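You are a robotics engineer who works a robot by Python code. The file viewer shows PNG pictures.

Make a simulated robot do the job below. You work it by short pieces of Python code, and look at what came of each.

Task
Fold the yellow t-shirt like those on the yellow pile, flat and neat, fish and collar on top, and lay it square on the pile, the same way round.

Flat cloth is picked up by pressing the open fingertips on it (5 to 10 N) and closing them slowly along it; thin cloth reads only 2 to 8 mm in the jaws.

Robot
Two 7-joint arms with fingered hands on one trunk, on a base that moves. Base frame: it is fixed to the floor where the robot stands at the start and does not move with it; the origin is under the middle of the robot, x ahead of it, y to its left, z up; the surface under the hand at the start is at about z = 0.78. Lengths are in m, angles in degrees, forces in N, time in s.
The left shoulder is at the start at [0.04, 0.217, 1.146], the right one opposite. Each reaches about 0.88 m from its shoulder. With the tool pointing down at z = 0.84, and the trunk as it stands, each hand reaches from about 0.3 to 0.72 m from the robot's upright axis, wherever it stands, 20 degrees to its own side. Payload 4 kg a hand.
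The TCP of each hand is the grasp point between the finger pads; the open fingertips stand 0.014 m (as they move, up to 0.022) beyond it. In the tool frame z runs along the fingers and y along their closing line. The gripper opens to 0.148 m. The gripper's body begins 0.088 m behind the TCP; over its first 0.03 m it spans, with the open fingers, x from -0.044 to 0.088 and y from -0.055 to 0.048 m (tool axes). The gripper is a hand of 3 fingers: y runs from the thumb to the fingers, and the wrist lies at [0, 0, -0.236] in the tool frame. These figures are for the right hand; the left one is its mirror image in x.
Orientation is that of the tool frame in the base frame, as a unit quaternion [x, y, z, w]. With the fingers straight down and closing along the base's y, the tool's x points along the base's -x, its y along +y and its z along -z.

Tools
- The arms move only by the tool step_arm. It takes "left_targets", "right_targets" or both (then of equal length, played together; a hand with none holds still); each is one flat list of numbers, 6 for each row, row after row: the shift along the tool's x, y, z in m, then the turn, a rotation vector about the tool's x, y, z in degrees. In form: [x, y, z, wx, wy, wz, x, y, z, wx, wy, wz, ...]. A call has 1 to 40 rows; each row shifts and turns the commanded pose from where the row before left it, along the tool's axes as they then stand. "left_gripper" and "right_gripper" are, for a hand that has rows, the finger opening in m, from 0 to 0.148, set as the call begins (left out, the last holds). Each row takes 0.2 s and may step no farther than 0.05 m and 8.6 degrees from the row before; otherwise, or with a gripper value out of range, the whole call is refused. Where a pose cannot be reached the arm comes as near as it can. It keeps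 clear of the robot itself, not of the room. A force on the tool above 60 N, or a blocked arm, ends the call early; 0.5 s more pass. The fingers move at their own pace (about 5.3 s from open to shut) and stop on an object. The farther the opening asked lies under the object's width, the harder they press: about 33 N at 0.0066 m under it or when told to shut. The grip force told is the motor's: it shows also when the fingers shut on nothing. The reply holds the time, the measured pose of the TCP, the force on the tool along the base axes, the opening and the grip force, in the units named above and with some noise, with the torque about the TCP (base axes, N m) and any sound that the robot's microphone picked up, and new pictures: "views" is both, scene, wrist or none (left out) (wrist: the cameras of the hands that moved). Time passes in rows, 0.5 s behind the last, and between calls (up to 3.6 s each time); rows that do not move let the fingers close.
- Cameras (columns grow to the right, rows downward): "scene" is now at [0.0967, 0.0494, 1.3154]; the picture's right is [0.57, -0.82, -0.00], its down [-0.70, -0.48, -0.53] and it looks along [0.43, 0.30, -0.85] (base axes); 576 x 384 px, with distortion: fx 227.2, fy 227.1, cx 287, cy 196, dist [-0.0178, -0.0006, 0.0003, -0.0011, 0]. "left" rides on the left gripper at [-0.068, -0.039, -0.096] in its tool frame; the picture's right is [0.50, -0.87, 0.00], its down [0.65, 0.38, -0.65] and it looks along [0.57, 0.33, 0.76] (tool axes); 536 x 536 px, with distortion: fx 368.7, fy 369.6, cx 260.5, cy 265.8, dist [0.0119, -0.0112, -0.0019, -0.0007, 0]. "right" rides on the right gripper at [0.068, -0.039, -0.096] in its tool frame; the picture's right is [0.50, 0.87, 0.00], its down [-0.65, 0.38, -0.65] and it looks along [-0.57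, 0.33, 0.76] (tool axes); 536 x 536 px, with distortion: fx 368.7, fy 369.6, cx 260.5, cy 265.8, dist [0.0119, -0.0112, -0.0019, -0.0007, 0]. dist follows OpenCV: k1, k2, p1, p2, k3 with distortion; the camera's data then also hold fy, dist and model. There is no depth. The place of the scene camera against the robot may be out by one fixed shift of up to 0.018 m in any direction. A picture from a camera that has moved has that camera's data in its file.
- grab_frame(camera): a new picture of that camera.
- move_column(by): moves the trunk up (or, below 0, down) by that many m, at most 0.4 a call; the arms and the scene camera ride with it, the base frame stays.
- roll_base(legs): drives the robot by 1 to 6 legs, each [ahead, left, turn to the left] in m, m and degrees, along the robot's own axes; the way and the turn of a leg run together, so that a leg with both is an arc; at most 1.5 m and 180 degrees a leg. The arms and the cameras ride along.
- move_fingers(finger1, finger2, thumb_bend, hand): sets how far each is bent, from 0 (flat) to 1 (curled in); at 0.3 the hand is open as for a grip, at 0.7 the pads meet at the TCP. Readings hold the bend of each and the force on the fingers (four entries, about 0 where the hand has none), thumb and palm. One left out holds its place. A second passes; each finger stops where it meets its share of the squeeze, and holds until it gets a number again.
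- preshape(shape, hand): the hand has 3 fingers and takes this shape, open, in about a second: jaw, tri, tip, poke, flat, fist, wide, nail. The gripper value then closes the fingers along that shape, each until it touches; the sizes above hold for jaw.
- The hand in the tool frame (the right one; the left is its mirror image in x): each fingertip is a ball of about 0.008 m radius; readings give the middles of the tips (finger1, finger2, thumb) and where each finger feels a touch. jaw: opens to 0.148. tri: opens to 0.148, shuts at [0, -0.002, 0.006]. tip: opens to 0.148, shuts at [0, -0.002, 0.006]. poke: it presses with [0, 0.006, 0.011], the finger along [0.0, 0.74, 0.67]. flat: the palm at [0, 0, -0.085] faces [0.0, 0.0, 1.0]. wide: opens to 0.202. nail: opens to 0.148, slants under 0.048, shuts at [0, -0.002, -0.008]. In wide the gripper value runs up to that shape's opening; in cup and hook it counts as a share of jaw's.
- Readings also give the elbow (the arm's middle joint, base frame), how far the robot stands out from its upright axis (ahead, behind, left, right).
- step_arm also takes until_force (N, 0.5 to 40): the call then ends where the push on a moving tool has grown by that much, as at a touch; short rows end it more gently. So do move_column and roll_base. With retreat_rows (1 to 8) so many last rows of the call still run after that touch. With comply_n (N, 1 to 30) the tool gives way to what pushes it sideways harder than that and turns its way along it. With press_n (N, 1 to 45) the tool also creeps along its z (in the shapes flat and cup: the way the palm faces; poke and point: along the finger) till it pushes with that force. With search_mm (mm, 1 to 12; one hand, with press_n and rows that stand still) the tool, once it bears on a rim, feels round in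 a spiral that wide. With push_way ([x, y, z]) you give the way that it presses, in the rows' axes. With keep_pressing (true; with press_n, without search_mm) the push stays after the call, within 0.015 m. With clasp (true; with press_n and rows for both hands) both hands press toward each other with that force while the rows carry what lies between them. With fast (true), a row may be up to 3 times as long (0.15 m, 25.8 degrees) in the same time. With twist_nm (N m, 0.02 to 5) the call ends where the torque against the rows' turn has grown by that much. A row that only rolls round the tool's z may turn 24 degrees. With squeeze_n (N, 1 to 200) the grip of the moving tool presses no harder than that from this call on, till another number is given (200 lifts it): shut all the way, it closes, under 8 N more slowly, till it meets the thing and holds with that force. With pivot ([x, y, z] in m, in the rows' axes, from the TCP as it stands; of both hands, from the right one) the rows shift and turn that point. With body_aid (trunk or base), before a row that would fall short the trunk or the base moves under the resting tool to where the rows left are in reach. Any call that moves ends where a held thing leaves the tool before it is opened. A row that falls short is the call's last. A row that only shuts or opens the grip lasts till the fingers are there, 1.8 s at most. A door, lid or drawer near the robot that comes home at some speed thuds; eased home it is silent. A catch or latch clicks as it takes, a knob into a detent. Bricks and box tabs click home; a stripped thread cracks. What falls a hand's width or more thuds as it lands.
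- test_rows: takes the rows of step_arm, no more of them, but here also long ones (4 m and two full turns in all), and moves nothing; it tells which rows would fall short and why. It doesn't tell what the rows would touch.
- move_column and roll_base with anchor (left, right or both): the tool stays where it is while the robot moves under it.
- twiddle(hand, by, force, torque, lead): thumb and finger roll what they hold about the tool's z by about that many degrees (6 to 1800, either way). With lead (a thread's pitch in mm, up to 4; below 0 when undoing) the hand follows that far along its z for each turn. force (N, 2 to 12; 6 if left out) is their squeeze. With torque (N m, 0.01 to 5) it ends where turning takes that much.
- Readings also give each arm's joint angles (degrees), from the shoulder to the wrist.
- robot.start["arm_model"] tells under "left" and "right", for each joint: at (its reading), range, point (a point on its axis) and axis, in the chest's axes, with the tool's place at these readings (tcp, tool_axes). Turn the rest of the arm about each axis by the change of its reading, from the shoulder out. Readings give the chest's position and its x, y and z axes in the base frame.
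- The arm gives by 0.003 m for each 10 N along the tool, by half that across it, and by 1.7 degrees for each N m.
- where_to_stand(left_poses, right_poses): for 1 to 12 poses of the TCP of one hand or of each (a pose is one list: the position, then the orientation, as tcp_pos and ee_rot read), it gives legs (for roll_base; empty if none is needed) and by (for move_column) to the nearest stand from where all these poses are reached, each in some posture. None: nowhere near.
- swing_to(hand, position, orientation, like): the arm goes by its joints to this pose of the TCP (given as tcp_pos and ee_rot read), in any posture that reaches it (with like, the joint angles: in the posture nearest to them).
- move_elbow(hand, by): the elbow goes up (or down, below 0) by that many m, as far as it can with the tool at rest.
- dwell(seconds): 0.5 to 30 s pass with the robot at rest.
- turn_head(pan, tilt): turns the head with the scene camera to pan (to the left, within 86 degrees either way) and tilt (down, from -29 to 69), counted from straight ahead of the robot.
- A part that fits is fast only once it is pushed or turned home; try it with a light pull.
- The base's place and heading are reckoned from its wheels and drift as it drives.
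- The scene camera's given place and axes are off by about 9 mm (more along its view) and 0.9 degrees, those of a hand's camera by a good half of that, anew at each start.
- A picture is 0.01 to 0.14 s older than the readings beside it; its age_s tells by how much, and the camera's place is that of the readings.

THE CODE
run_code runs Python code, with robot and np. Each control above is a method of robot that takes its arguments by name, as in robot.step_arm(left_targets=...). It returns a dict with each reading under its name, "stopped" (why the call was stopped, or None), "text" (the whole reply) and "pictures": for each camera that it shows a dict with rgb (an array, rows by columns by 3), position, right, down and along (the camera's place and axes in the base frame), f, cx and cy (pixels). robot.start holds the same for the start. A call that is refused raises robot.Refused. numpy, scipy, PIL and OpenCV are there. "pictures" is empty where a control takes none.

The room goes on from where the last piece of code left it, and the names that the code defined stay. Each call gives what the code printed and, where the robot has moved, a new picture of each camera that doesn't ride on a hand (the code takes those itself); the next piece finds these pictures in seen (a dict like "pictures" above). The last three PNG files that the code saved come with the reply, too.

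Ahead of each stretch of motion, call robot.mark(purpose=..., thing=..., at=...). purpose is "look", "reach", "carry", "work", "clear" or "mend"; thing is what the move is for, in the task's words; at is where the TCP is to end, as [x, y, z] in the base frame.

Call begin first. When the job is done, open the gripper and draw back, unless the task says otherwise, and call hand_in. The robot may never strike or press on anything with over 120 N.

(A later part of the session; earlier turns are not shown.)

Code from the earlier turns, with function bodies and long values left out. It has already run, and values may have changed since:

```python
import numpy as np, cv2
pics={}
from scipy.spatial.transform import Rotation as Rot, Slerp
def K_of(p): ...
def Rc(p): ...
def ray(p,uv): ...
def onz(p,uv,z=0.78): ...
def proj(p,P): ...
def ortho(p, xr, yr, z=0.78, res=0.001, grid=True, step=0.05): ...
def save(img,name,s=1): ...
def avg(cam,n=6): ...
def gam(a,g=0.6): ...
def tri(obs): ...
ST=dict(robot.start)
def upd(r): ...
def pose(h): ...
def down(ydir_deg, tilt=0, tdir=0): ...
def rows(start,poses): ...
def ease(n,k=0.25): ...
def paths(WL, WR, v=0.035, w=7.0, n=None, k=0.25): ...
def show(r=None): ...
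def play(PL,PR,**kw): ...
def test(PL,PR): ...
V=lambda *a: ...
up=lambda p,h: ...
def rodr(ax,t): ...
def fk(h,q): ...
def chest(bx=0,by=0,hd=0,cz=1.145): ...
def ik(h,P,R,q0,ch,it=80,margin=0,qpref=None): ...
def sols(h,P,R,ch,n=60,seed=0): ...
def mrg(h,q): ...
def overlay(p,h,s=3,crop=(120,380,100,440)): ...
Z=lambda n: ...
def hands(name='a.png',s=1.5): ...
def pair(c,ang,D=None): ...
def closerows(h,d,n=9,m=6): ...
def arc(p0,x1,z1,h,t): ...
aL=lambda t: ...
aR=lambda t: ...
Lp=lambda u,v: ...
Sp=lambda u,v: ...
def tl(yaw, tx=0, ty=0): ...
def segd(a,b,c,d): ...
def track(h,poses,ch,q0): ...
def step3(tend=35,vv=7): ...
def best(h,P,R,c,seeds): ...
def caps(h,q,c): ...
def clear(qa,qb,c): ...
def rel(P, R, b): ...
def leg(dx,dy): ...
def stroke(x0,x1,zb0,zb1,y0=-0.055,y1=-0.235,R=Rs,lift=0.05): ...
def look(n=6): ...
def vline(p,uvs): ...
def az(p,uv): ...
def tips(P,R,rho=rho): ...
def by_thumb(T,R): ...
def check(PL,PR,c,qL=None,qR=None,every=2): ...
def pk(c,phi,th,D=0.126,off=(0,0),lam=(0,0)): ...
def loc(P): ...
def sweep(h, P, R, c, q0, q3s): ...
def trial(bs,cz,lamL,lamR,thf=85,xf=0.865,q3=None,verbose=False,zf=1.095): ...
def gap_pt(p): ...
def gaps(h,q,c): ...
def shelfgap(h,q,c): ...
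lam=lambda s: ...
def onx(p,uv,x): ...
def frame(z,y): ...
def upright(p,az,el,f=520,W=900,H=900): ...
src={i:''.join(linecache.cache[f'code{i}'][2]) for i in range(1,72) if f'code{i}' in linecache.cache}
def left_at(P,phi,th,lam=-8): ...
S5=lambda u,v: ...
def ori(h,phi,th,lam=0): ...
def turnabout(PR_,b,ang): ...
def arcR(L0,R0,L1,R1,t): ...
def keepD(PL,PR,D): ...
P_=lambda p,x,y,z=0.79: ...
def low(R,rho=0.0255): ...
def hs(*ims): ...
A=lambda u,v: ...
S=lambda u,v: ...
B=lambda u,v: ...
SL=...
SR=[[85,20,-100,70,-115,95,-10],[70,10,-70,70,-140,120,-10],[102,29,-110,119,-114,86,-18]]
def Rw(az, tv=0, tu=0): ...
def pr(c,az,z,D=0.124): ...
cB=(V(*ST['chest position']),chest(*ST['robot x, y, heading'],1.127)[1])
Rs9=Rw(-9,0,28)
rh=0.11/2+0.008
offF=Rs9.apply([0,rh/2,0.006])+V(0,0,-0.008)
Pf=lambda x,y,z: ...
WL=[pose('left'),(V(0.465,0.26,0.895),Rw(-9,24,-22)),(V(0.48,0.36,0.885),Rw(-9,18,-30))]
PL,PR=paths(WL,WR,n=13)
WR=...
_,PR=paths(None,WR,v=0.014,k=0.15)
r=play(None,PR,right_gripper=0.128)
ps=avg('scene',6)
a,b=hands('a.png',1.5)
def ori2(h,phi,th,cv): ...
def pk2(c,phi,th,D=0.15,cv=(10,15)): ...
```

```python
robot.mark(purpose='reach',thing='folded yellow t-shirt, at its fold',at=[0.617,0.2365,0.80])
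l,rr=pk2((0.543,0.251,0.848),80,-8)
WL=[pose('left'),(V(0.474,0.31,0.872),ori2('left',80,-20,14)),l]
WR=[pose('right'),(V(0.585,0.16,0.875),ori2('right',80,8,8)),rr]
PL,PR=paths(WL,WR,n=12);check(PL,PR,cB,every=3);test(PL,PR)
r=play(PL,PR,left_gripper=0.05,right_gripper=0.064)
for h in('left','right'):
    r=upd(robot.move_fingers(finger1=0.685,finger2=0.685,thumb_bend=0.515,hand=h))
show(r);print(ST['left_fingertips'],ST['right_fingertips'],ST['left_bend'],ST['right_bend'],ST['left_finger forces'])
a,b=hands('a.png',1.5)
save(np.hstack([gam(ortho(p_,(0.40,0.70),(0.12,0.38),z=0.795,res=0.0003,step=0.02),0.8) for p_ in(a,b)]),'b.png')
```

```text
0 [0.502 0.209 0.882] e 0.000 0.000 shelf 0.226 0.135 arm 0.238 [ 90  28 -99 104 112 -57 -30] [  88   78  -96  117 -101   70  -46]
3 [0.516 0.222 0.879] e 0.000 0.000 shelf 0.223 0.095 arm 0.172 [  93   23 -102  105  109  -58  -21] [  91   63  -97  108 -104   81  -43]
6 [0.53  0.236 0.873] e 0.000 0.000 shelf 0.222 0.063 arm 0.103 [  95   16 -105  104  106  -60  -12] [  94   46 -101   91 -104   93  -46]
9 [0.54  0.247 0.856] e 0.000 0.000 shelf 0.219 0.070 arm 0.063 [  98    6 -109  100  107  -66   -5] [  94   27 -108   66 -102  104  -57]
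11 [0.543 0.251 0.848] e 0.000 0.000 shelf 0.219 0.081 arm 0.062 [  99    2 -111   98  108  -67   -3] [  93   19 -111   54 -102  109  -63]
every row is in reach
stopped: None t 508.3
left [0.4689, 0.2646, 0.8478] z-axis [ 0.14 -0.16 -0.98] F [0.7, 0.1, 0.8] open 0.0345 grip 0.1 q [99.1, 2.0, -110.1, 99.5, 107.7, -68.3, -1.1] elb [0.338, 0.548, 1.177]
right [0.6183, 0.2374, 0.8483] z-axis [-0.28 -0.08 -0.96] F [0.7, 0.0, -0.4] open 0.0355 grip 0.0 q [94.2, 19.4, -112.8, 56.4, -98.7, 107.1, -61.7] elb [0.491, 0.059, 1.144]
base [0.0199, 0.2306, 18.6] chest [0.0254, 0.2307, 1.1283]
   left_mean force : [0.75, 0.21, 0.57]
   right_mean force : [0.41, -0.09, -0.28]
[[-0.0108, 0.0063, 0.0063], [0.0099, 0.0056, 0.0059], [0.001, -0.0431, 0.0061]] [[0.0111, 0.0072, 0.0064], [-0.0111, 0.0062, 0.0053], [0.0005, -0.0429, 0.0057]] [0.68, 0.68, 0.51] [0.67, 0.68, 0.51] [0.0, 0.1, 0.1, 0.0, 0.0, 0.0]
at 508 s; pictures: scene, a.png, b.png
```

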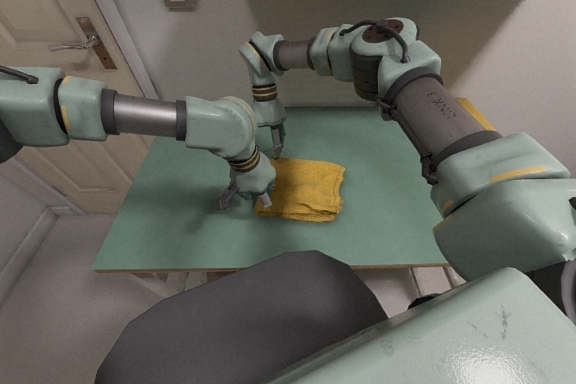

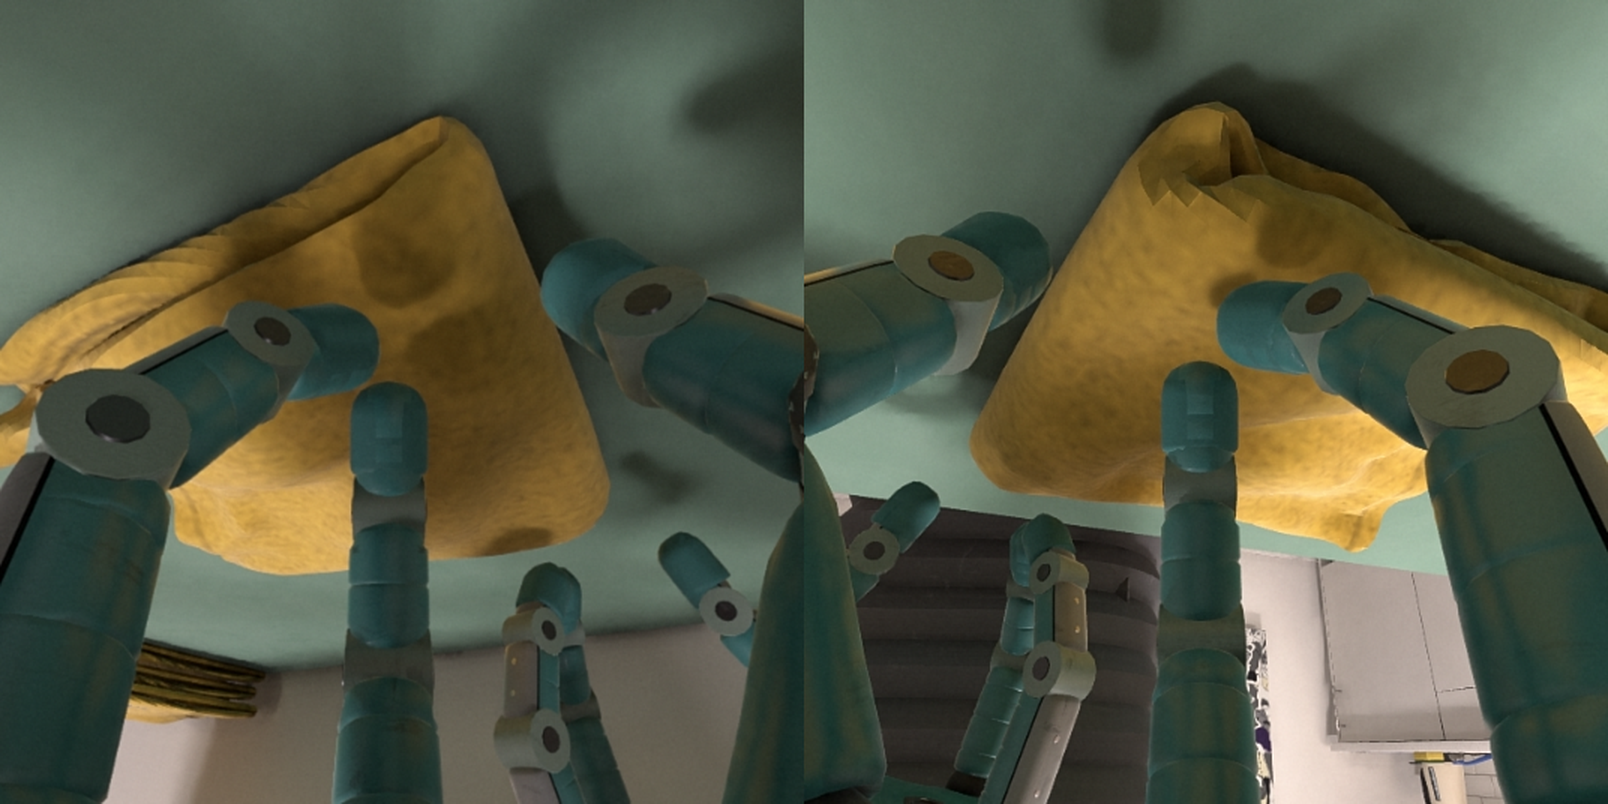

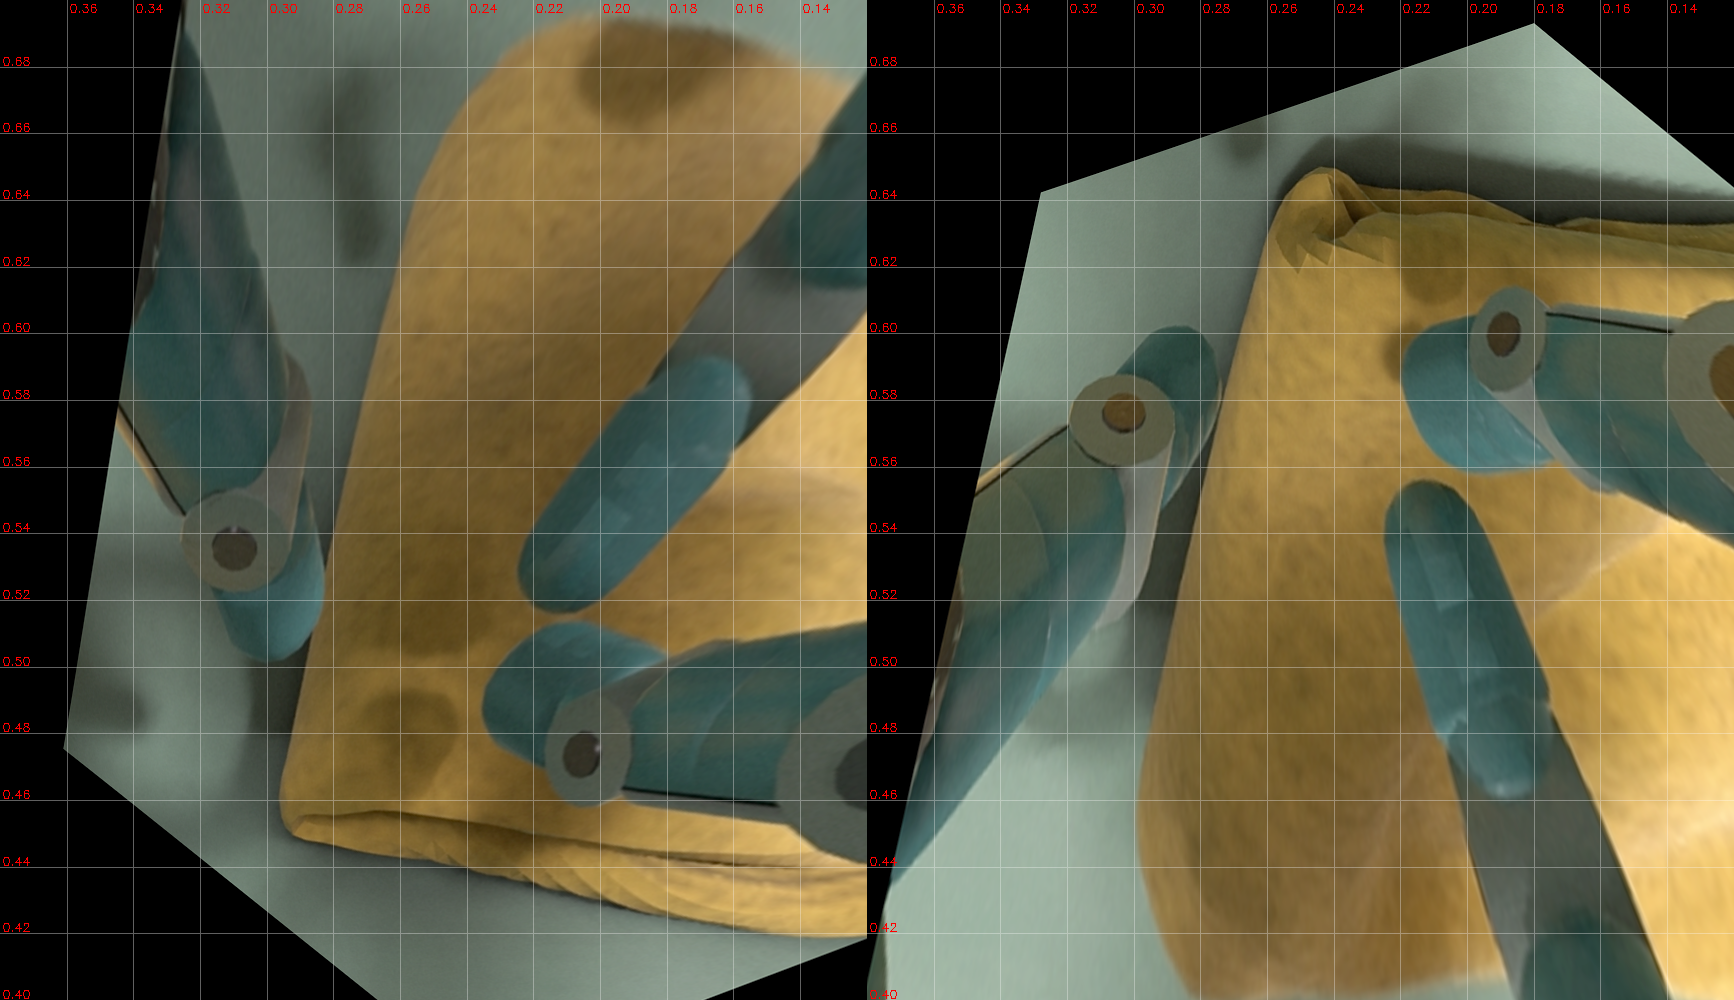

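```python
RL5=ori2('left',79,-9,10);RR5=ori2('right',79,-9,15)
tL=V(0.480,0.3035,0.7885);tR=V(0.622,0.273,0.7885)
gL=tL-RL5.apply([0,-0.043,0.006]);gR=tR-RR5.apply([0,-0.043,0.006]);print(gL,gR,np.linalg.norm(gL-gR))
PL,PR=paths([pose('left'),(up(gL,0.02),RL5),(up(gL,0.003),RL5)],[pose('right'),(up(gR,0.02),RR5),(up(gR,0.003),RR5)],n=7,k=0.4)
r=play(PL+[PL[-1]]*2,PR+[PR[-1]]*2);show(r)
print(ST['left_fingertips'],ST['right_fingertips'])
a,b=hands('a.png',1.5)
```

```text
[0.47104985 0.26291587 0.80106278] [0.6155936  0.23190336 0.80095088] 0.14783329553600308
stopped: None t 510.3
left [0.4706, 0.2626, 0.8048] z-axis [ 0.14 -0.18 -0.97] F [0.9, -0.1, 2.9] open 0.0343 grip 0.1 q [93.4, 1.7, -111.6, 96.9, 102.5, -66.1, -3.3] elb [0.341, 0.547, 1.14]
right [0.6151, 0.2322, 0.8053] z-axis [-0.29 -0.1  -0.95] F [1.2, -0.7, 1.4] open 0.0354 grip 0.0 q [89.9, 18.5, -113.3, 54.4, -99.5, 104.0, -60.3] elb [0.491, 0.064, 1.117]
base [0.0199, 0.2306, 18.6] chest [0.025, 0.2306, 1.1284]
   left_mean force : [0.61, -0.39, 2.61]
   right_mean force : [1.03, -0.56, 1.19]
   left joints allow a turn about the tool's z of : [170.0, -210.0]
   right joints allow a turn about the tool's z of : [240.0, -110.0]
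[[-0.0085, 0.0053, 0.0064], [0.0099, 0.0056, 0.0059], [0.001, -0.0431, 0.0061]] [[0.0092, 0.0063, 0.0058], [-0.0105, 0.0057, 0.0059], [0.0005, -0.0429, 0.0057]]
at 511 s; pictures: scene, a.png
```

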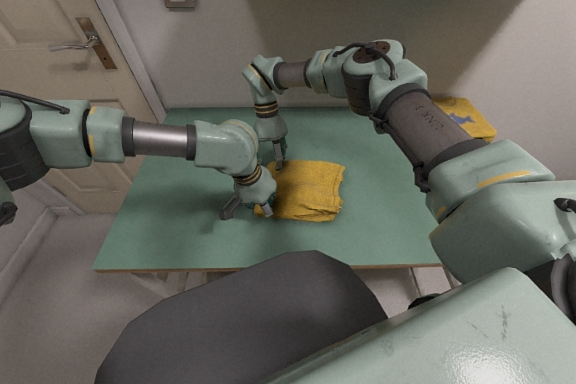

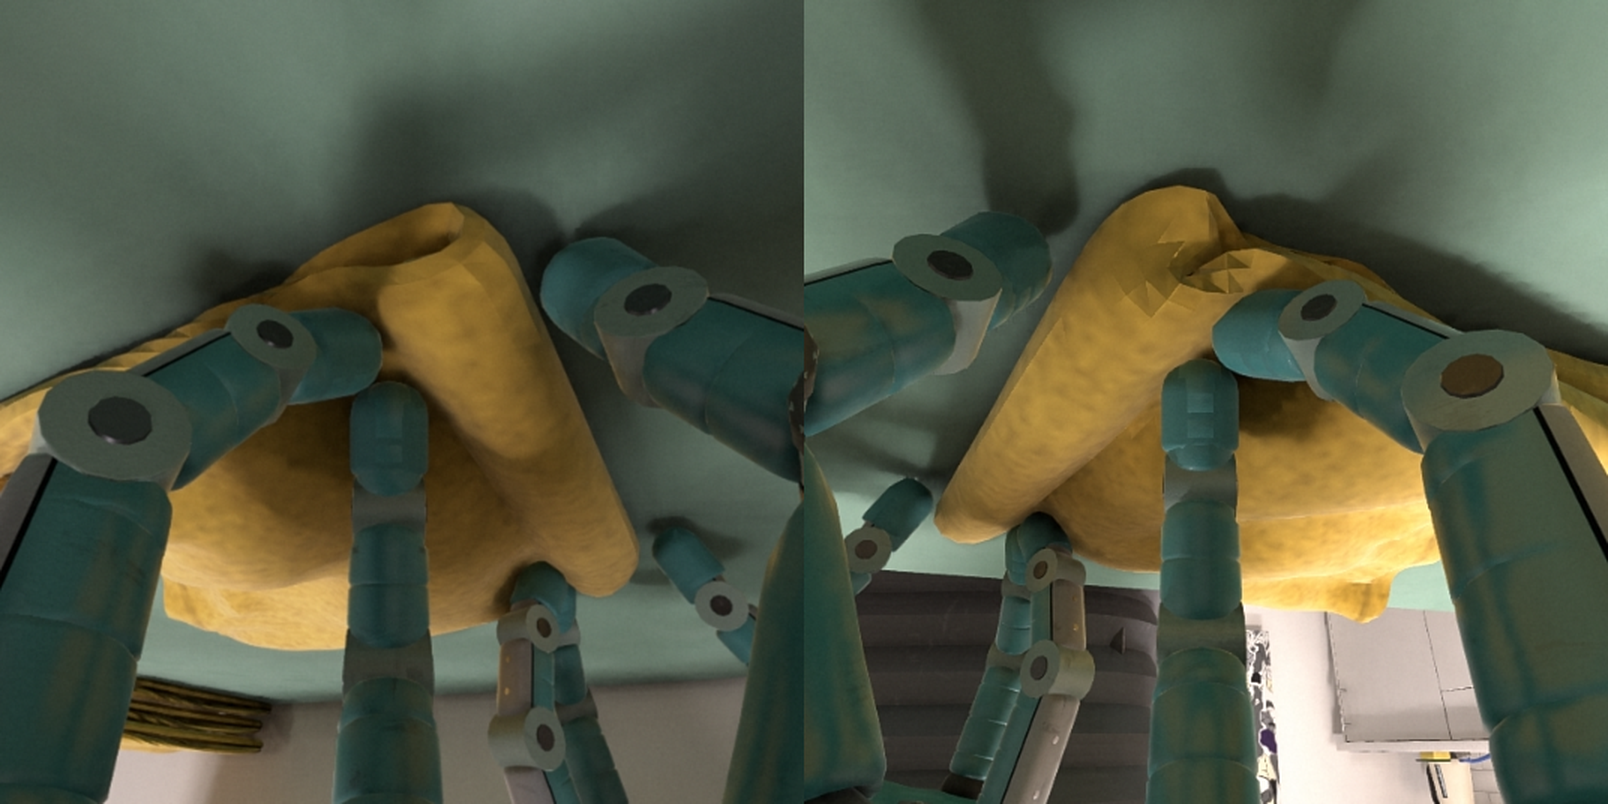

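```python
r=upd(robot.step_arm(left_targets=Z(4),right_targets=Z(4),press_n=6));show(r)
for h in('left','right'):
    r=upd(robot.move_fingers(thumb_bend=0.85,hand=h))
    print(h,r['stopped'],ST[h+'_fingertips'],ST[h+'_bend'],ST[h+'_finger forces'],ST[h+'_opening'],ST[h+'_finger_force'],ST[h+'_contact_force'])
a,b=hands('a.png',1.5)
```

```text
stopped: None t 511.7
left [0.4706, 0.2622, 0.8032] z-axis [ 0.14 -0.18 -0.97] F [0.6, 0.0, 3.9] open 0.0342 grip 0.0 q [93.2, 1.6, -111.7, 96.7, 102.3, -66.0, -3.3] elb [0.342, 0.547, 1.138]
right [0.6148, 0.232, 0.8034] z-axis [-0.28 -0.11 -0.95] F [2.9, -1.0, 4.3] open 0.0354 grip 0.1 q [89.7, 18.5, -113.3, 54.5, -99.6, 103.8, -60.1] elb [0.491, 0.064, 1.116]
base [0.0199, 0.2306, 18.6] chest [0.0247, 0.2305, 1.1284]
   left_mean force : [0.42, -0.45, 3.34]
   right_mean force : [1.59, -0.8, 3.06]
   left joints allow a turn about the tool's z of : [170.0, -210.0]
   right joints allow a turn about the tool's z of : [240.0, -110.0]
left None [[-0.0084, 0.0139, 0.0052], [0.0097, 0.0139, 0.0071], [0.0002, -0.0012, -0.0004]] [0.66, 0.65, 0.69] [0.0, 0.0, 0.0, 0.1, 0.1, 0.0] 0.0051 0.1 [1.5, 1.3, 4.6]
right None [[0.0097, 0.0168, 0.0067], [-0.0096, 0.0155, 0.0086], [0.0002, -0.0001, -0.0008]] [0.65, 0.65, 0.71] [0.0, 0.0, 0.0, 0.1, 0.1, 0.0] 0.0054 0.1 [1.6, 1.3, 5.4]
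at 515 s; pictures: scene, a.png
```

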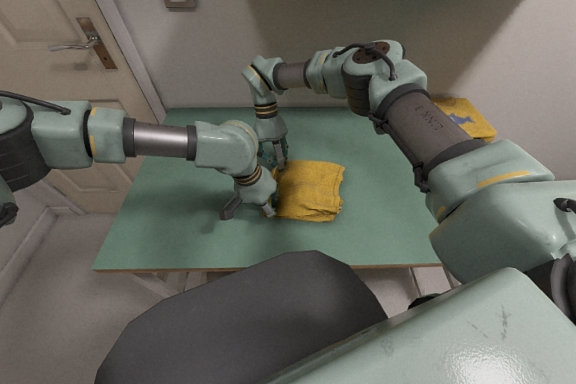

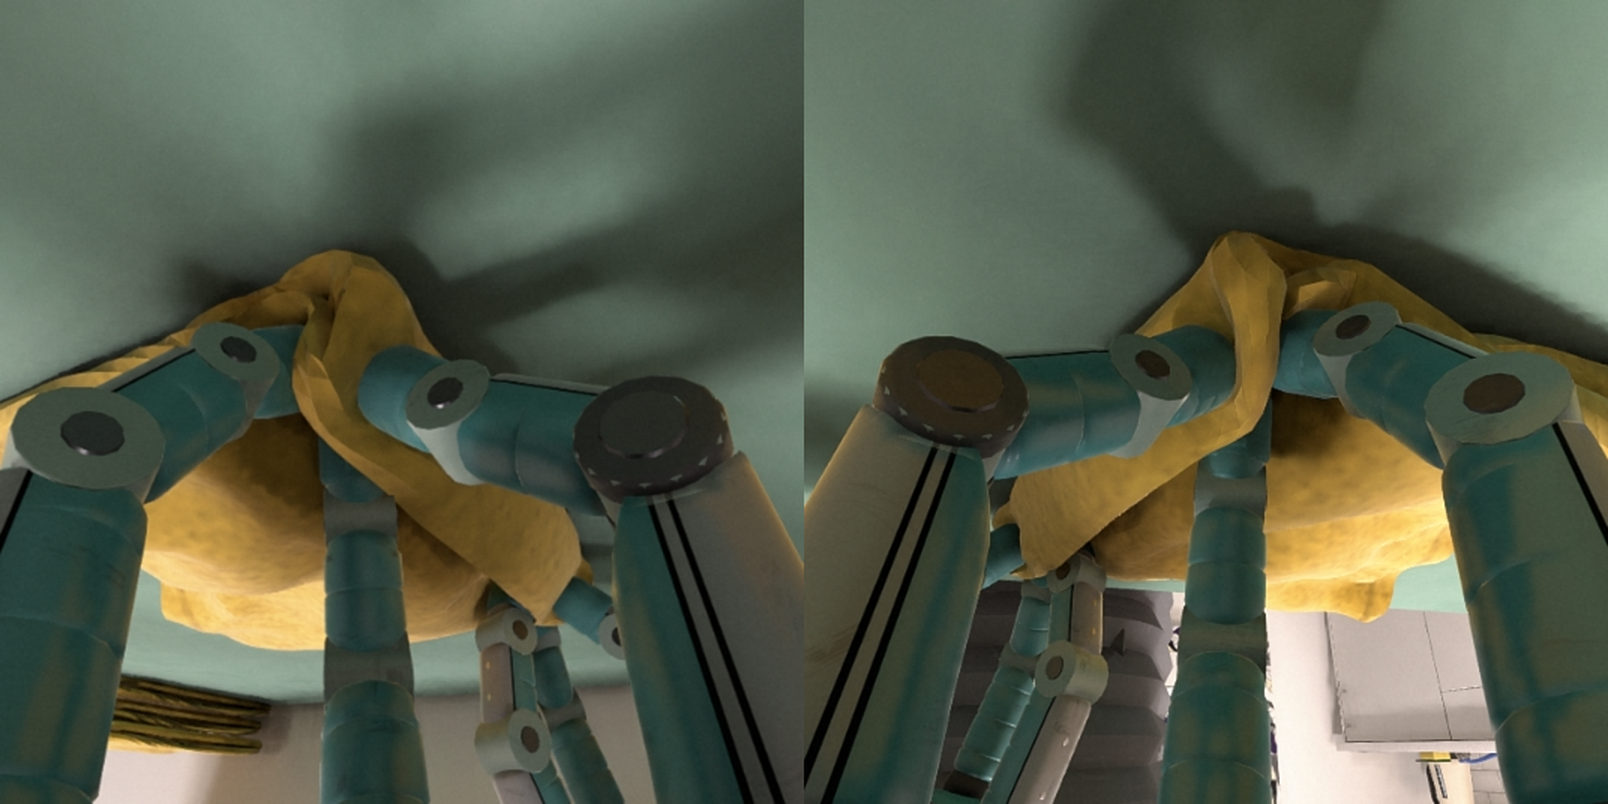

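```python
r=upd(robot.step_arm(left_targets=Z(3),right_targets=Z(3),left_gripper=0.0,right_gripper=0.0));show(r)
for h in('left','right'): print(h,ST[h+'_fingertips'],ST[h+'_bend'],ST[h+'_finger forces'])
a,b=hands('a.png',1.5)
ps=avg('scene',5);save(gam(ps['rgb'][130:240,220:370],0.8),'c.png',8)
```

```text
stopped: None t 516.5
left [0.4711, 0.2626, 0.8032] z-axis [ 0.14 -0.18 -0.97] F [0.9, -0.5, 3.8] open 0.0092 grip 32.8 q [93.2, 1.6, -111.7, 96.6, 102.3, -66.0, -3.4] elb [0.342, 0.547, 1.138]
right [0.6136, 0.2333, 0.8031] z-axis [-0.29 -0.1  -0.95] F [0.2, 1.7, 4.0] open 0.0085 grip 32.8 q [89.7, 18.5, -113.2, 54.6, -99.5, 103.7, -60.1] elb [0.491, 0.065, 1.115]
base [0.0199, 0.2306, 18.6] chest [0.0247, 0.2309, 1.1284]
   left_mean force : [1.28, 0.27, 4.1]
   right_mean force : [0.54, 1.51, 4.41]
   left joints allow a turn about the tool's z of : [170.0, -210.0]
   right joints allow a turn about the tool's z of : [240.0, -110.0]
left [[-0.0041, 0.0111, 0.0035], [0.0044, 0.0099, 0.0051], [0.0004, -0.0059, 0.0015]] [0.7, 0.7, 0.68] [0.1, 0.1, 0.1, 0.0, 0.0, 0.0]
right [[0.0034, 0.0112, 0.0037], [-0.0061, 0.0112, 0.0054], [0.0005, -0.004, 0.001]] [0.7, 0.68, 0.69] [0.1, 0.0, 0.0, 0.1, 0.0, 0.0]
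at 517 s; pictures: scene, a.png, c.png
```

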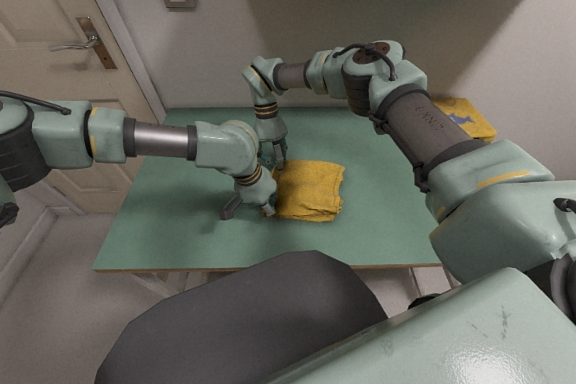

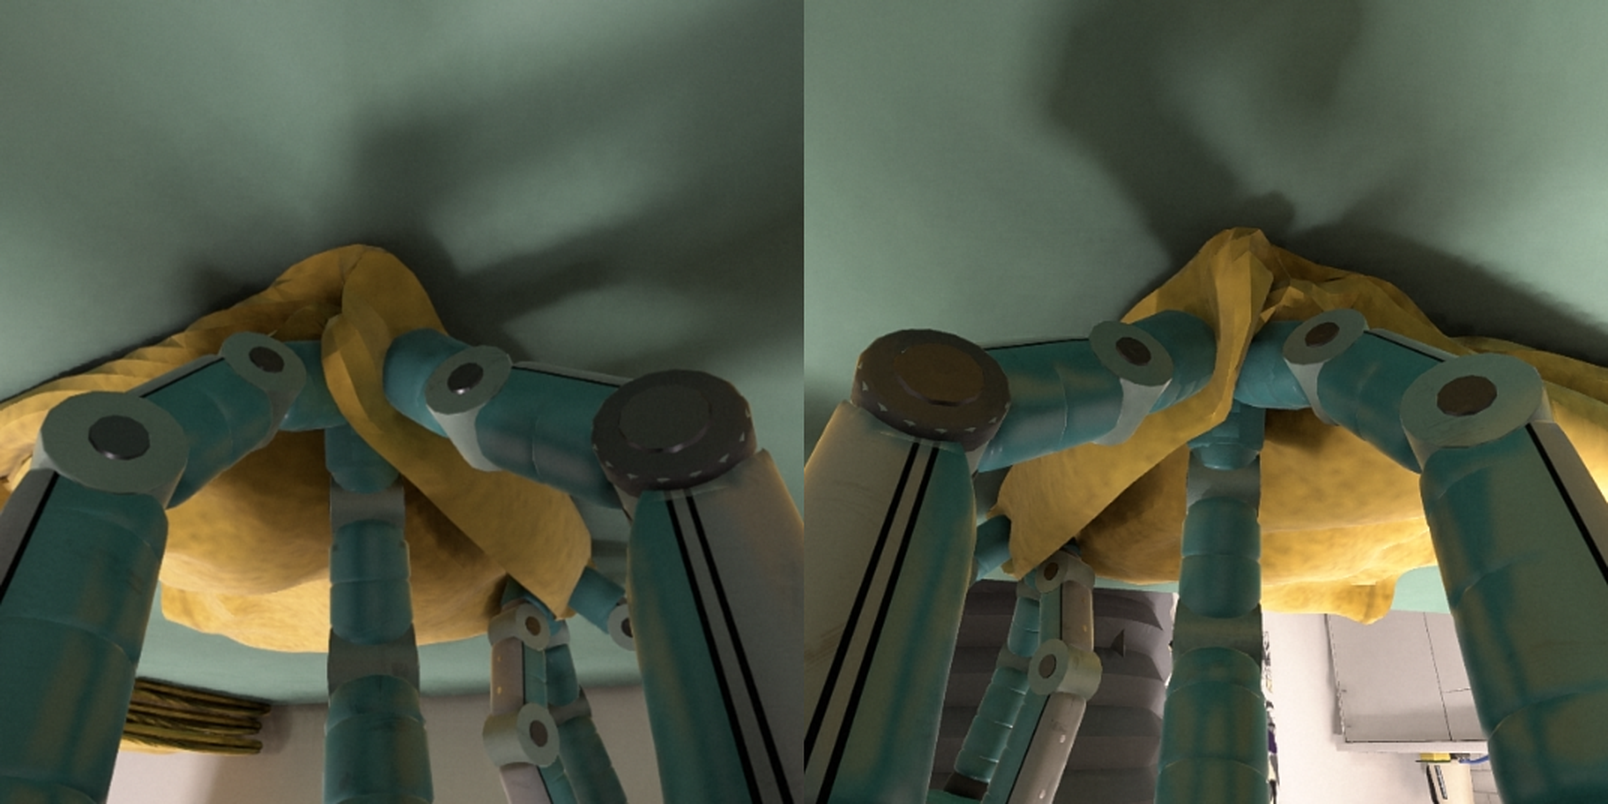

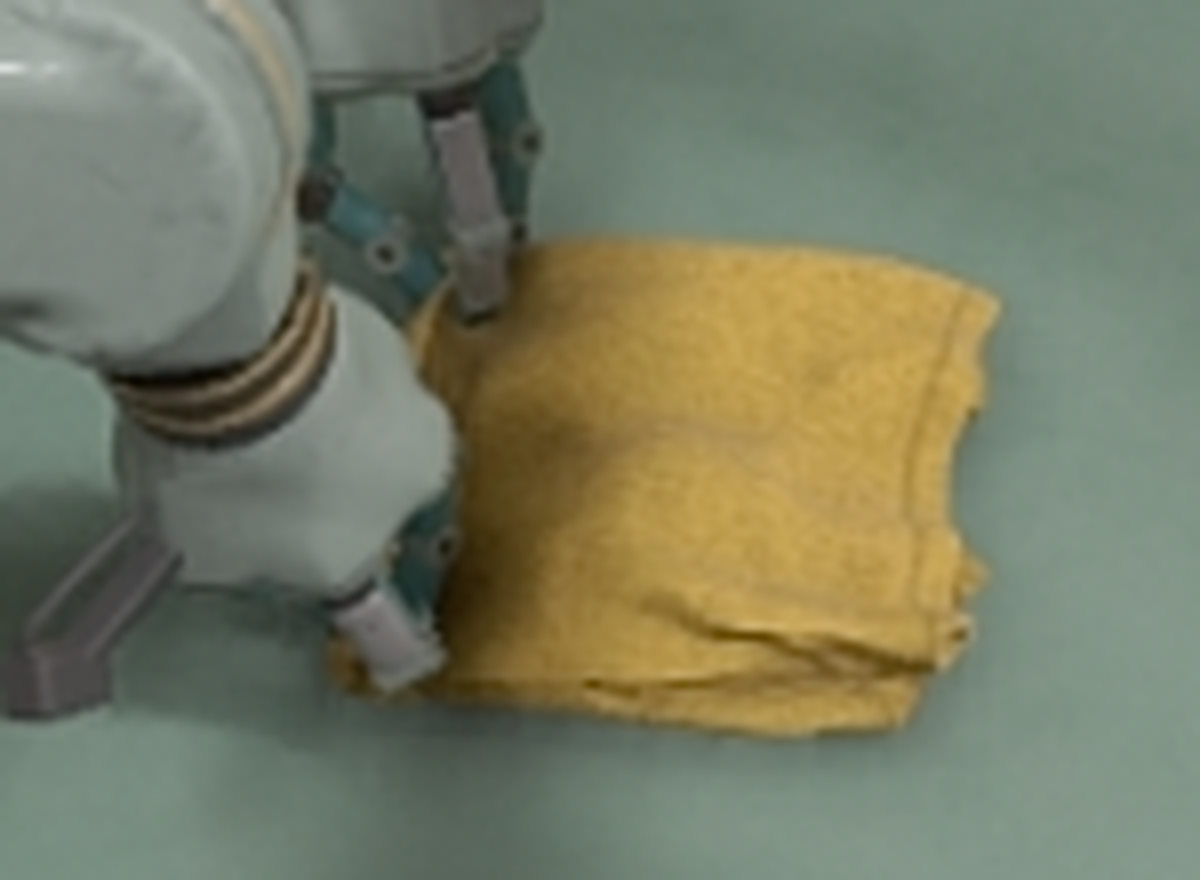

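```python
Dg=0.146
def way(L,v=0.03,w=6,n=None,k=0.25,cv=(10,15),D=None,start=True):
    D=D or Dg
    P=[pk2(c,phi,th,D,cv if len(x)==0 else x[0]) for c,phi,th,*x in L]
    WL=([pose('left')] if start else [])+[p[0] for p in P];WR=([pose('right')] if start else [])+[p[1] for p in P]
    PL,PR=paths(WL,WR,v=v,w=w,n=n,k=k)
    # keep the spacing between the hands
    oL=[];oR=[]
    for a_,b_ in zip(PL,PR):
        m=(a_[0]+b_[0])/2;d=a_[0]-b_[0];d=d/np.linalg.norm(d)*D/2;oL.append((m+d,a_[1]));oR.append((m-d,b_[1]))
    return oL,oR
print(np.linalg.norm(pose('left')[0]-pose('right')[0]))
for L in ([((0.535,0.215,0.88),78,0),((0.515,0.17,0.97),72,16),((0.49,0.18,1.035),58,30),((0.50,0.22,1.05),48,38)],
          [((0.535,0.215,0.88),78,2),((0.515,0.17,0.97),72,22),((0.50,0.19,1.035),56,40),((0.53,0.26,1.05),40,50)]):
    PL,PR=way(L);print(len(PL));check(PL,PR,cB,every=2);test(PL,PR)
```

```text
0.14548109842862753
15
0 [0.542 0.244 0.813] e 0.000 0.000 shelf 0.237 0.105 arm 0.058 [  94    1 -112   96  104  -67   -4] [  90   19 -113   55  -99  104  -61]
2 [0.539 0.23  0.847] e 0.000 0.000 shelf 0.220 0.081 arm 0.058 [ 100   -3 -111   96  109  -71    0] [  94   26 -110   64  -98  102  -58]
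4 [0.532 0.206 0.898] e 0.000 0.000 shelf 0.207 0.031 arm 0.058 [ 108  -10 -110   94  118  -78    2] [  98   36 -106   76  -97  101  -54]
6 [0.521 0.176 0.948] e 0.000 0.000 shelf 0.211 -0.005 arm 0.058 [ 117  -18 -108   90  128  -86    2] [ 102   48 -102   86  -94   98  -51]
8 [0.507 0.17  0.993] e 0.000 0.000 shelf 0.234 0.000 arm 0.058 [ 125  -20 -105   91  133  -93    1] [104  57 -96  96 -91  93 -42]
10 [0.491 0.178 1.031] e 0.000 0.000 shelf 0.257 0.044 arm 0.058 [ 131  -19 -103   97  133  -97   -3] [105  65 -91 107 -90  86 -28]
12 [0.494 0.199 1.046] e 0.000 0.000 shelf 0.251 0.066 arm 0.058 [ 132  -15 -103  104  128  -99   -6] [104  67 -88 114 -93  77 -13]
14 [0.5  0.22 1.05] e 0.000 0.000 shelf 0.245 0.068 arm 0.058 [ 131  -11 -104  108  123  -99   -8] [104  67 -87 118 -97  71  -3]
every row is in reach
17
0 [0.542 0.244 0.813] e 0.000 0.000 shelf 0.237 0.105 arm 0.058 [  94    0 -112   96  104  -67   -4] [  90   20 -113   55  -99  104  -61]
2 [0.539 0.23  0.845] e 0.000 0.000 shelf 0.221 0.082 arm 0.058 [ 100   -4 -111   96  109  -71    0] [  93   27 -110   64  -98  102  -57]
4 [0.533 0.207 0.895] e 0.000 0.000 shelf 0.210 0.035 arm 0.058 [ 108  -11 -111   94  118  -79    3] [  97   37 -105   76  -96   99  -54]
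6 [0.521 0.177 0.947] e 0.000 0.000 shelf 0.216 0.002 arm 0.058 [ 118  -21 -109   89  129  -89    4] [100  51 -99  88 -93  94 -51]
8 [0.511 0.171 0.989] e 0.002 0.000 shelf 0.238 0.007 arm 0.058 [ 105  -21  -90   90  134 -132   24] [100  60 -93  97 -89  87 -43]
10 [0.502 0.182 1.023] e 0.000 0.000 shelf 0.256 0.043 arm 0.058 [ 111  -20  -90   95  137 -137   23] [100  67 -88 107 -88  78 -30]
12 [0.503 0.201 1.041] e 0.000 0.000 shelf 0.251 0.074 arm 0.058 [ 112  -16  -91  104  134 -141   20] [ 99  71 -86 117 -93  66 -12]
14 [0.518 0.236 1.049] e 0.000 0.000 shelf 0.236 0.074 arm 0.058 [ 108   -8  -90  112  127 -146   14] [  99   69  -86  122 -105   59    8]
16 [0.53 0.26 1.05] e 0.000 0.000 shelf 0.225 0.077 arm 0.058 [ 104   -3  -89  116  122 -150    9] [  98   67  -86  124 -115   57   21]
every row is in reach
at 517 s; pictures: scene
```

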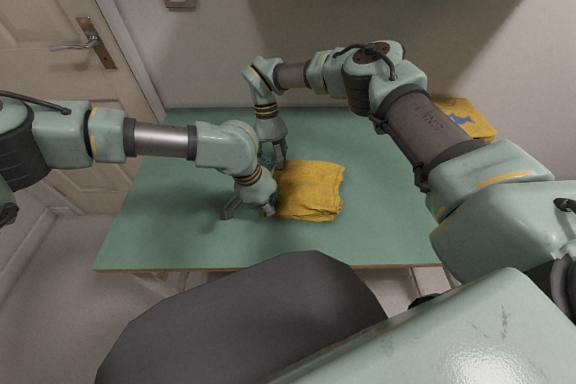

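```python
L=[((0.532,0.222,0.88),76,4,(12,8)),((0.503,0.195,0.965),66,20,(12,5)),((0.488,0.20,1.035),55,31,(11,10)),((0.50,0.23,1.05),46,38,(10,15))]
PL,PR=way(L,v=0.026,w=5);print(len(PL));qL,qR=check(PL,PR,cB,every=2);test(PL,PR)
```

```text
15
0 [0.542 0.245 0.812] e 0.000 0.000 shelf 0.238 0.105 arm 0.057 [  94    1 -112   96  104  -67   -3] [  90   20 -112   56  -99  103  -59]
2 [0.538 0.234 0.844] e 0.000 0.000 shelf 0.227 0.082 arm 0.055 [ 100   -4 -112   97  107  -71    1] [  94   28 -109   70 -100   98  -50]
4 [0.53  0.219 0.89 ] e 0.000 0.000 shelf 0.223 0.046 arm 0.053 [ 108   -9 -111   98  113  -77    4] [  98   39 -104   86 -102   92  -40]
6 [0.514 0.202 0.934] e 0.000 0.000 shelf 0.235 0.039 arm 0.052 [ 116  -14 -110  100  120  -83    4] [ 100   50 -100  100 -103   88  -29]
8 [0.499 0.194 0.98 ] e 0.000 0.000 shelf 0.255 0.055 arm 0.051 [ 124  -16 -107  101  125  -89    1] [ 103   58  -95  109 -102   84  -21]
10 [0.489 0.198 1.029] e 0.000 0.000 shelf 0.262 0.074 arm 0.054 [ 131  -15 -104  104  128  -94   -4] [105  64 -90 115 -99  82 -12]
12 [0.492 0.214 1.047] e 0.000 0.000 shelf 0.252 0.069 arm 0.056 [ 132  -12 -104  108  124  -97   -7] [104  66 -87 118 -99  76  -4]
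14 [0.5  0.23 1.05] e 0.000 0.000 shelf 0.245 0.071 arm 0.058 [ 131   -9 -105  111  120  -97  -10] [ 103   66  -86  119 -100   72    2]
every row is in reach
at 517 s; pictures: scene
```

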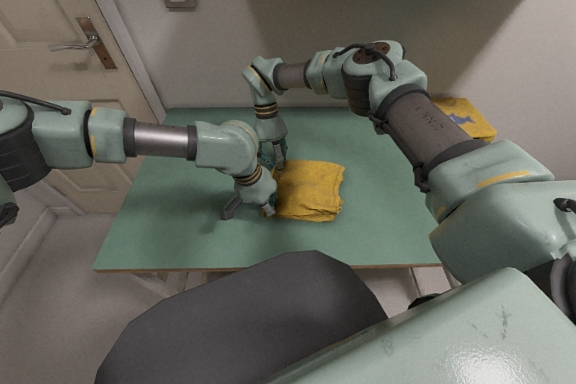

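```python
robot.mark(purpose='carry',thing='folded yellow t-shirt to the yellow pile',at=[0.71,-0.494,0.865])
r=play(PL,PR);show(r)
for h in('left','right'): print(h,ST[h+'_fingertips'])
ps=avg('scene',3);a,b=hands('a.png',1.5)
save(gam(ps['rgb'],0.8),'s.png',2.5)
```

```text
stopped: None t 520.3
left [0.4468, 0.2808, 1.0493] z-axis [ 0.55  0.32 -0.78] F [-0.8, -1.7, 0.4] open 0.0087 grip 33.1 q [132.1, -8.9, -104.9, 111.7, 120.4, -96.8, -9.1] elb [0.271, 0.452, 1.362]
right [0.5511, 0.1766, 1.0473] z-axis [ 0.23  0.61 -0.76] F [0.3, 0.7, 0.1] open 0.0082 grip 32.8 q [101.5, 66.8, -84.2, 120.5, -101.1, 72.0, 2.9] elb [0.387, -0.217, 1.166]
base [0.0199, 0.2306, 18.6] chest [0.0242, 0.2286, 1.1283]
   left joints allow a turn about the tool's z of : [200.0, -130.0]
   right joints allow a turn about the tool's z of : [170.0, -170.0]
left [[-0.0031, 0.0099, 0.0028], [0.0057, 0.0094, 0.0054], [-0.0002, -0.0073, 0.0022]]
right [[0.0046, 0.0094, 0.0042], [-0.0054, 0.0098, 0.0063], [0.0002, -0.0058, 0.0018]]
at 521 s; pictures: scene, a.png, s.png
```

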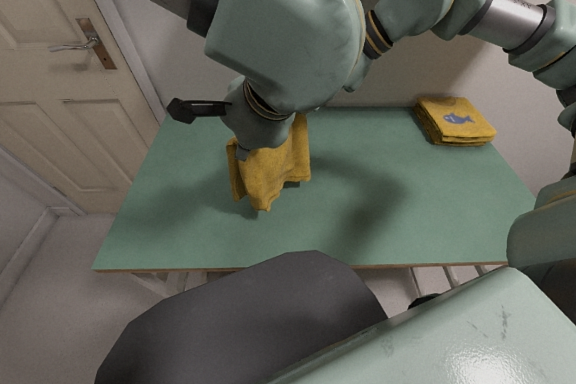

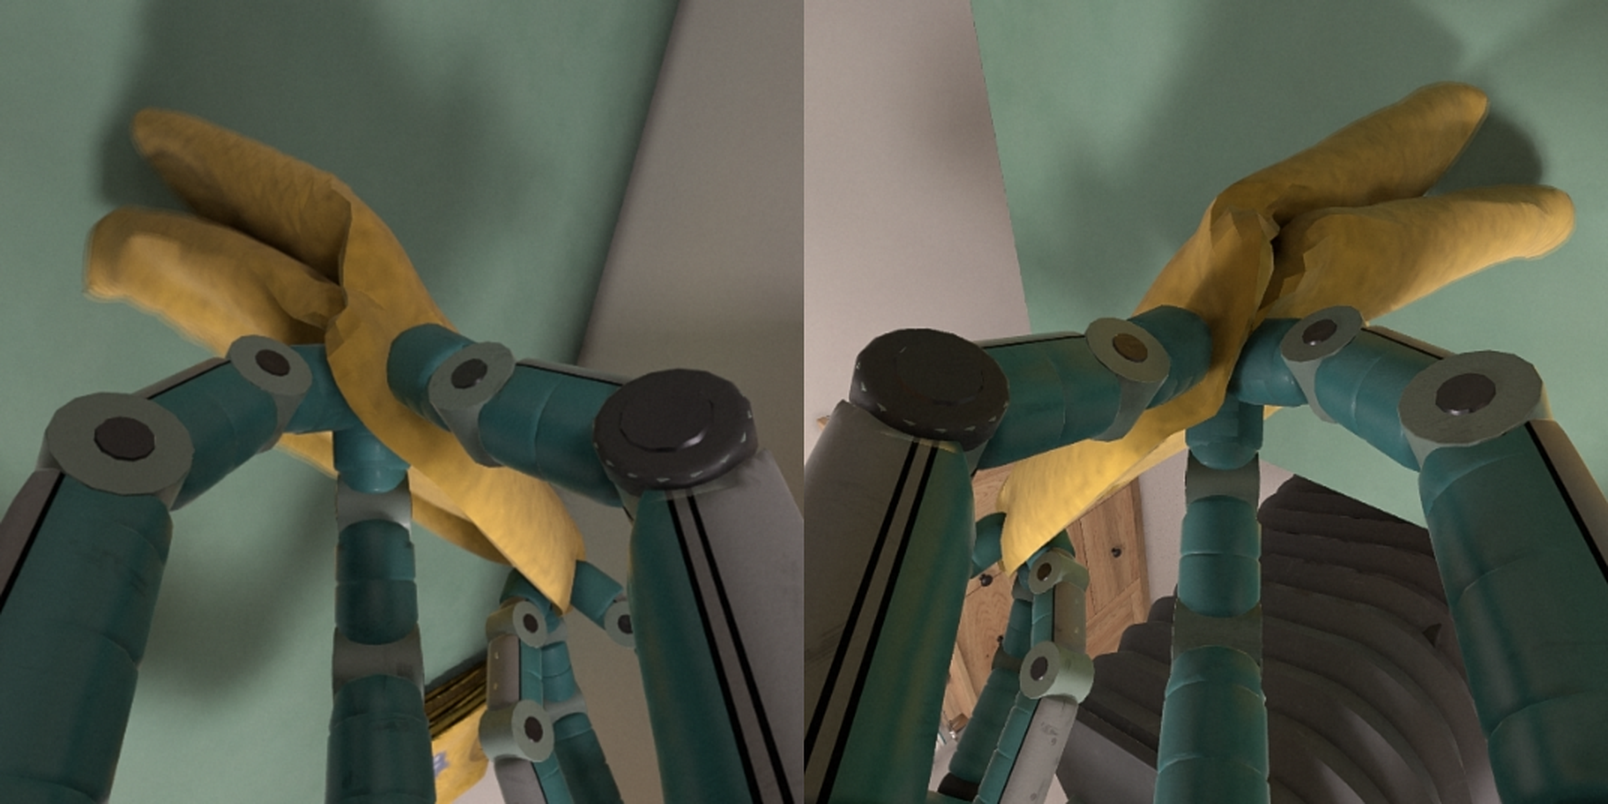

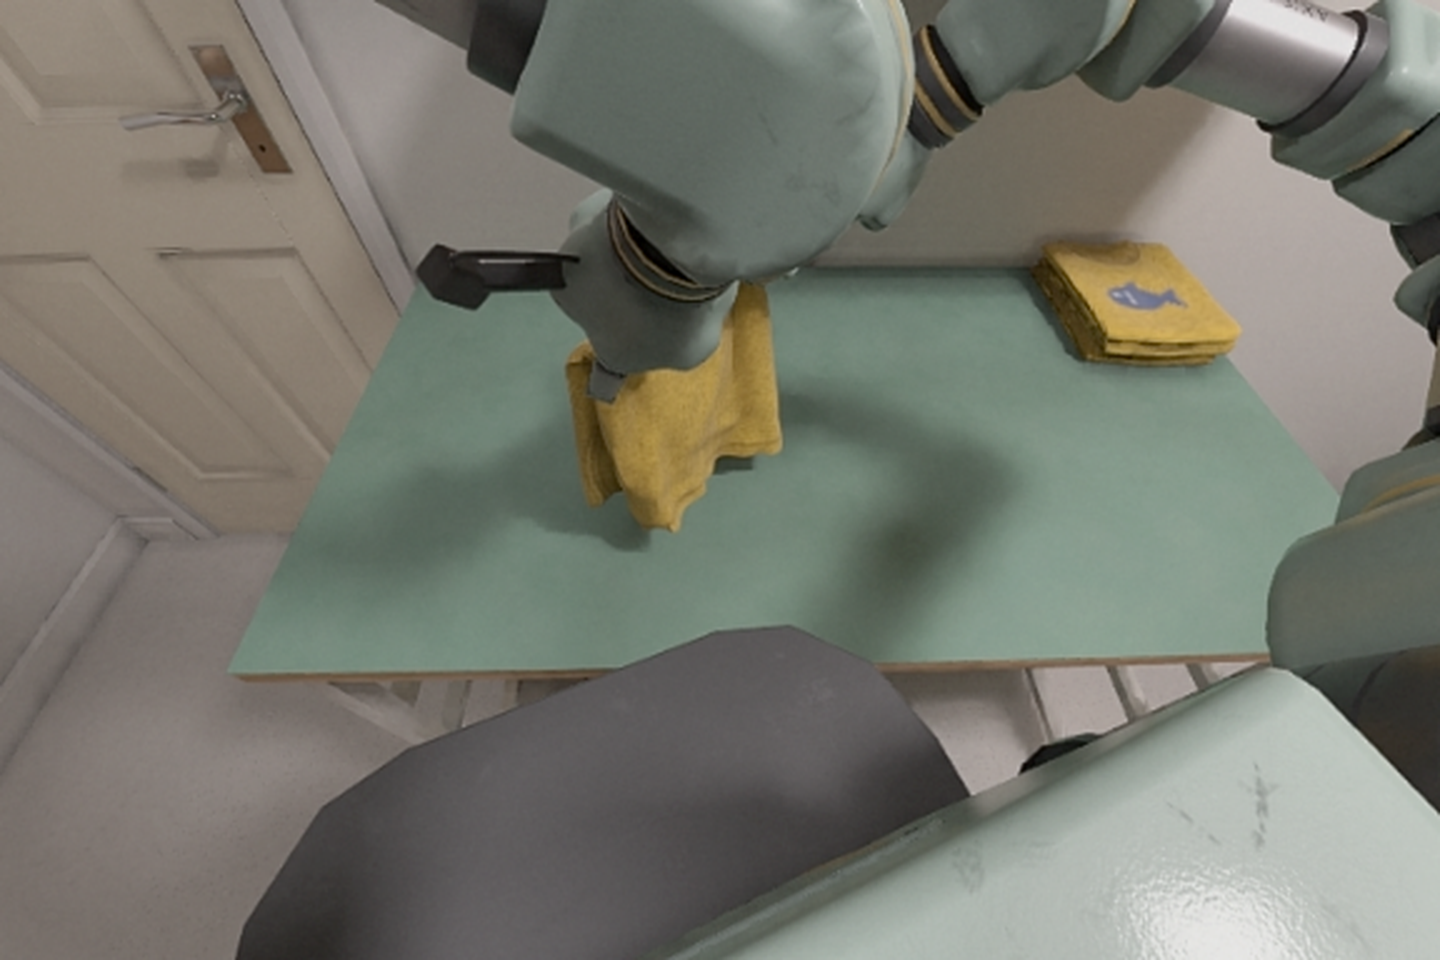

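```python
pics['h1']=(ps,a,b)
def frame_pk():
    pl,pr_=pose('left')[0],pose('right')[0];c=(pl+pr_)/2;l=(pl-pr_);l[2]=0;l/=np.linalg.norm(l);f=V(l[1],-l[0],0);return c,f,l
def onlat(p,uv,lat):
    c,f,l=frame_pk();o=np.array(p['position']);out=[]
    for d in ray(p,uv):
        X=o+d*(lat-(o-c)@l)/(d@l);out.append([round((X-c)@f,3),round(X[2]-c[2],3)])
    return out
def loc(X):
    c,f,l=frame_pk();return np.round([(X-c)@f,(X-c)@l,X[2]-c[2]],3)
k=1/1.5
for nm,o1,o2 in(('L collar end',(a,(135*k,120*k)),(ps,(597/2.5,505/2.5))),('L hem end',(a,(87*k,290*k)),(ps,(675/2.5,530/2.5))),('L hem end2',(a,(95*k,220*k)),(ps,(645/2.5,527/2.5))),('L top',(a,(340*k,180*k)),(ps,(567/2.5,365/2.5))),('R hem end',(b,((1570-804)*k,200*k)),(ps,(782/2.5,450/2.5)))):
    X,e=tri([o1,o2]);print(nm,loc(X),e)
print('R collar',[onlat(b,[((1485-804)*k,95*k)],lat) for lat in(-0.09,-0.10,-0.11)])
print('R hem',[onlat(b,[((1570-804)*k,200*k)],lat) for lat in(-0.09,-0.10,-0.11)])
print(loc(np.array(a['position'])),loc(np.array(b['position'])))
save(gam(ps['rgb'][105:225,215:335],0.8),'c.png',9)
```

```text
L collar end [ 0.035  0.107 -0.195] [array([2.3, 5.1]), array([-1.2,  0.5])]
L hem end [-0.035  0.07  -0.209] [array([1.2, 1.4]), array([-0.4,  0.3])]
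L hem end2 [-0.008  0.086 -0.214] [array([2.3, 3.5]), array([-0.9,  0.6])]
L top [ 0.024  0.103 -0.016] [array([5.9, 9.2]), array([-1.4,  1.3])]
R hem end [-0.028 -0.101 -0.244] [array([12.1,  4.2]), array([-2.8, -0.7])]
R collar [[[np.float64(0.052), np.float64(-0.286)]], [[np.float64(0.043), np.float64(-0.236)]], [[np.float64(0.034), np.float64(-0.185)]]]
R hem [[[np.float64(-0.021), np.float64(-0.28)]], [[np.float64(-0.02), np.float64(-0.23)]], [[np.float64(-0.019), np.float64(-0.181)]]]
[-0.022  0.156  0.091] [-0.015 -0.163  0.083]
at 521 s; pictures: c.png
```

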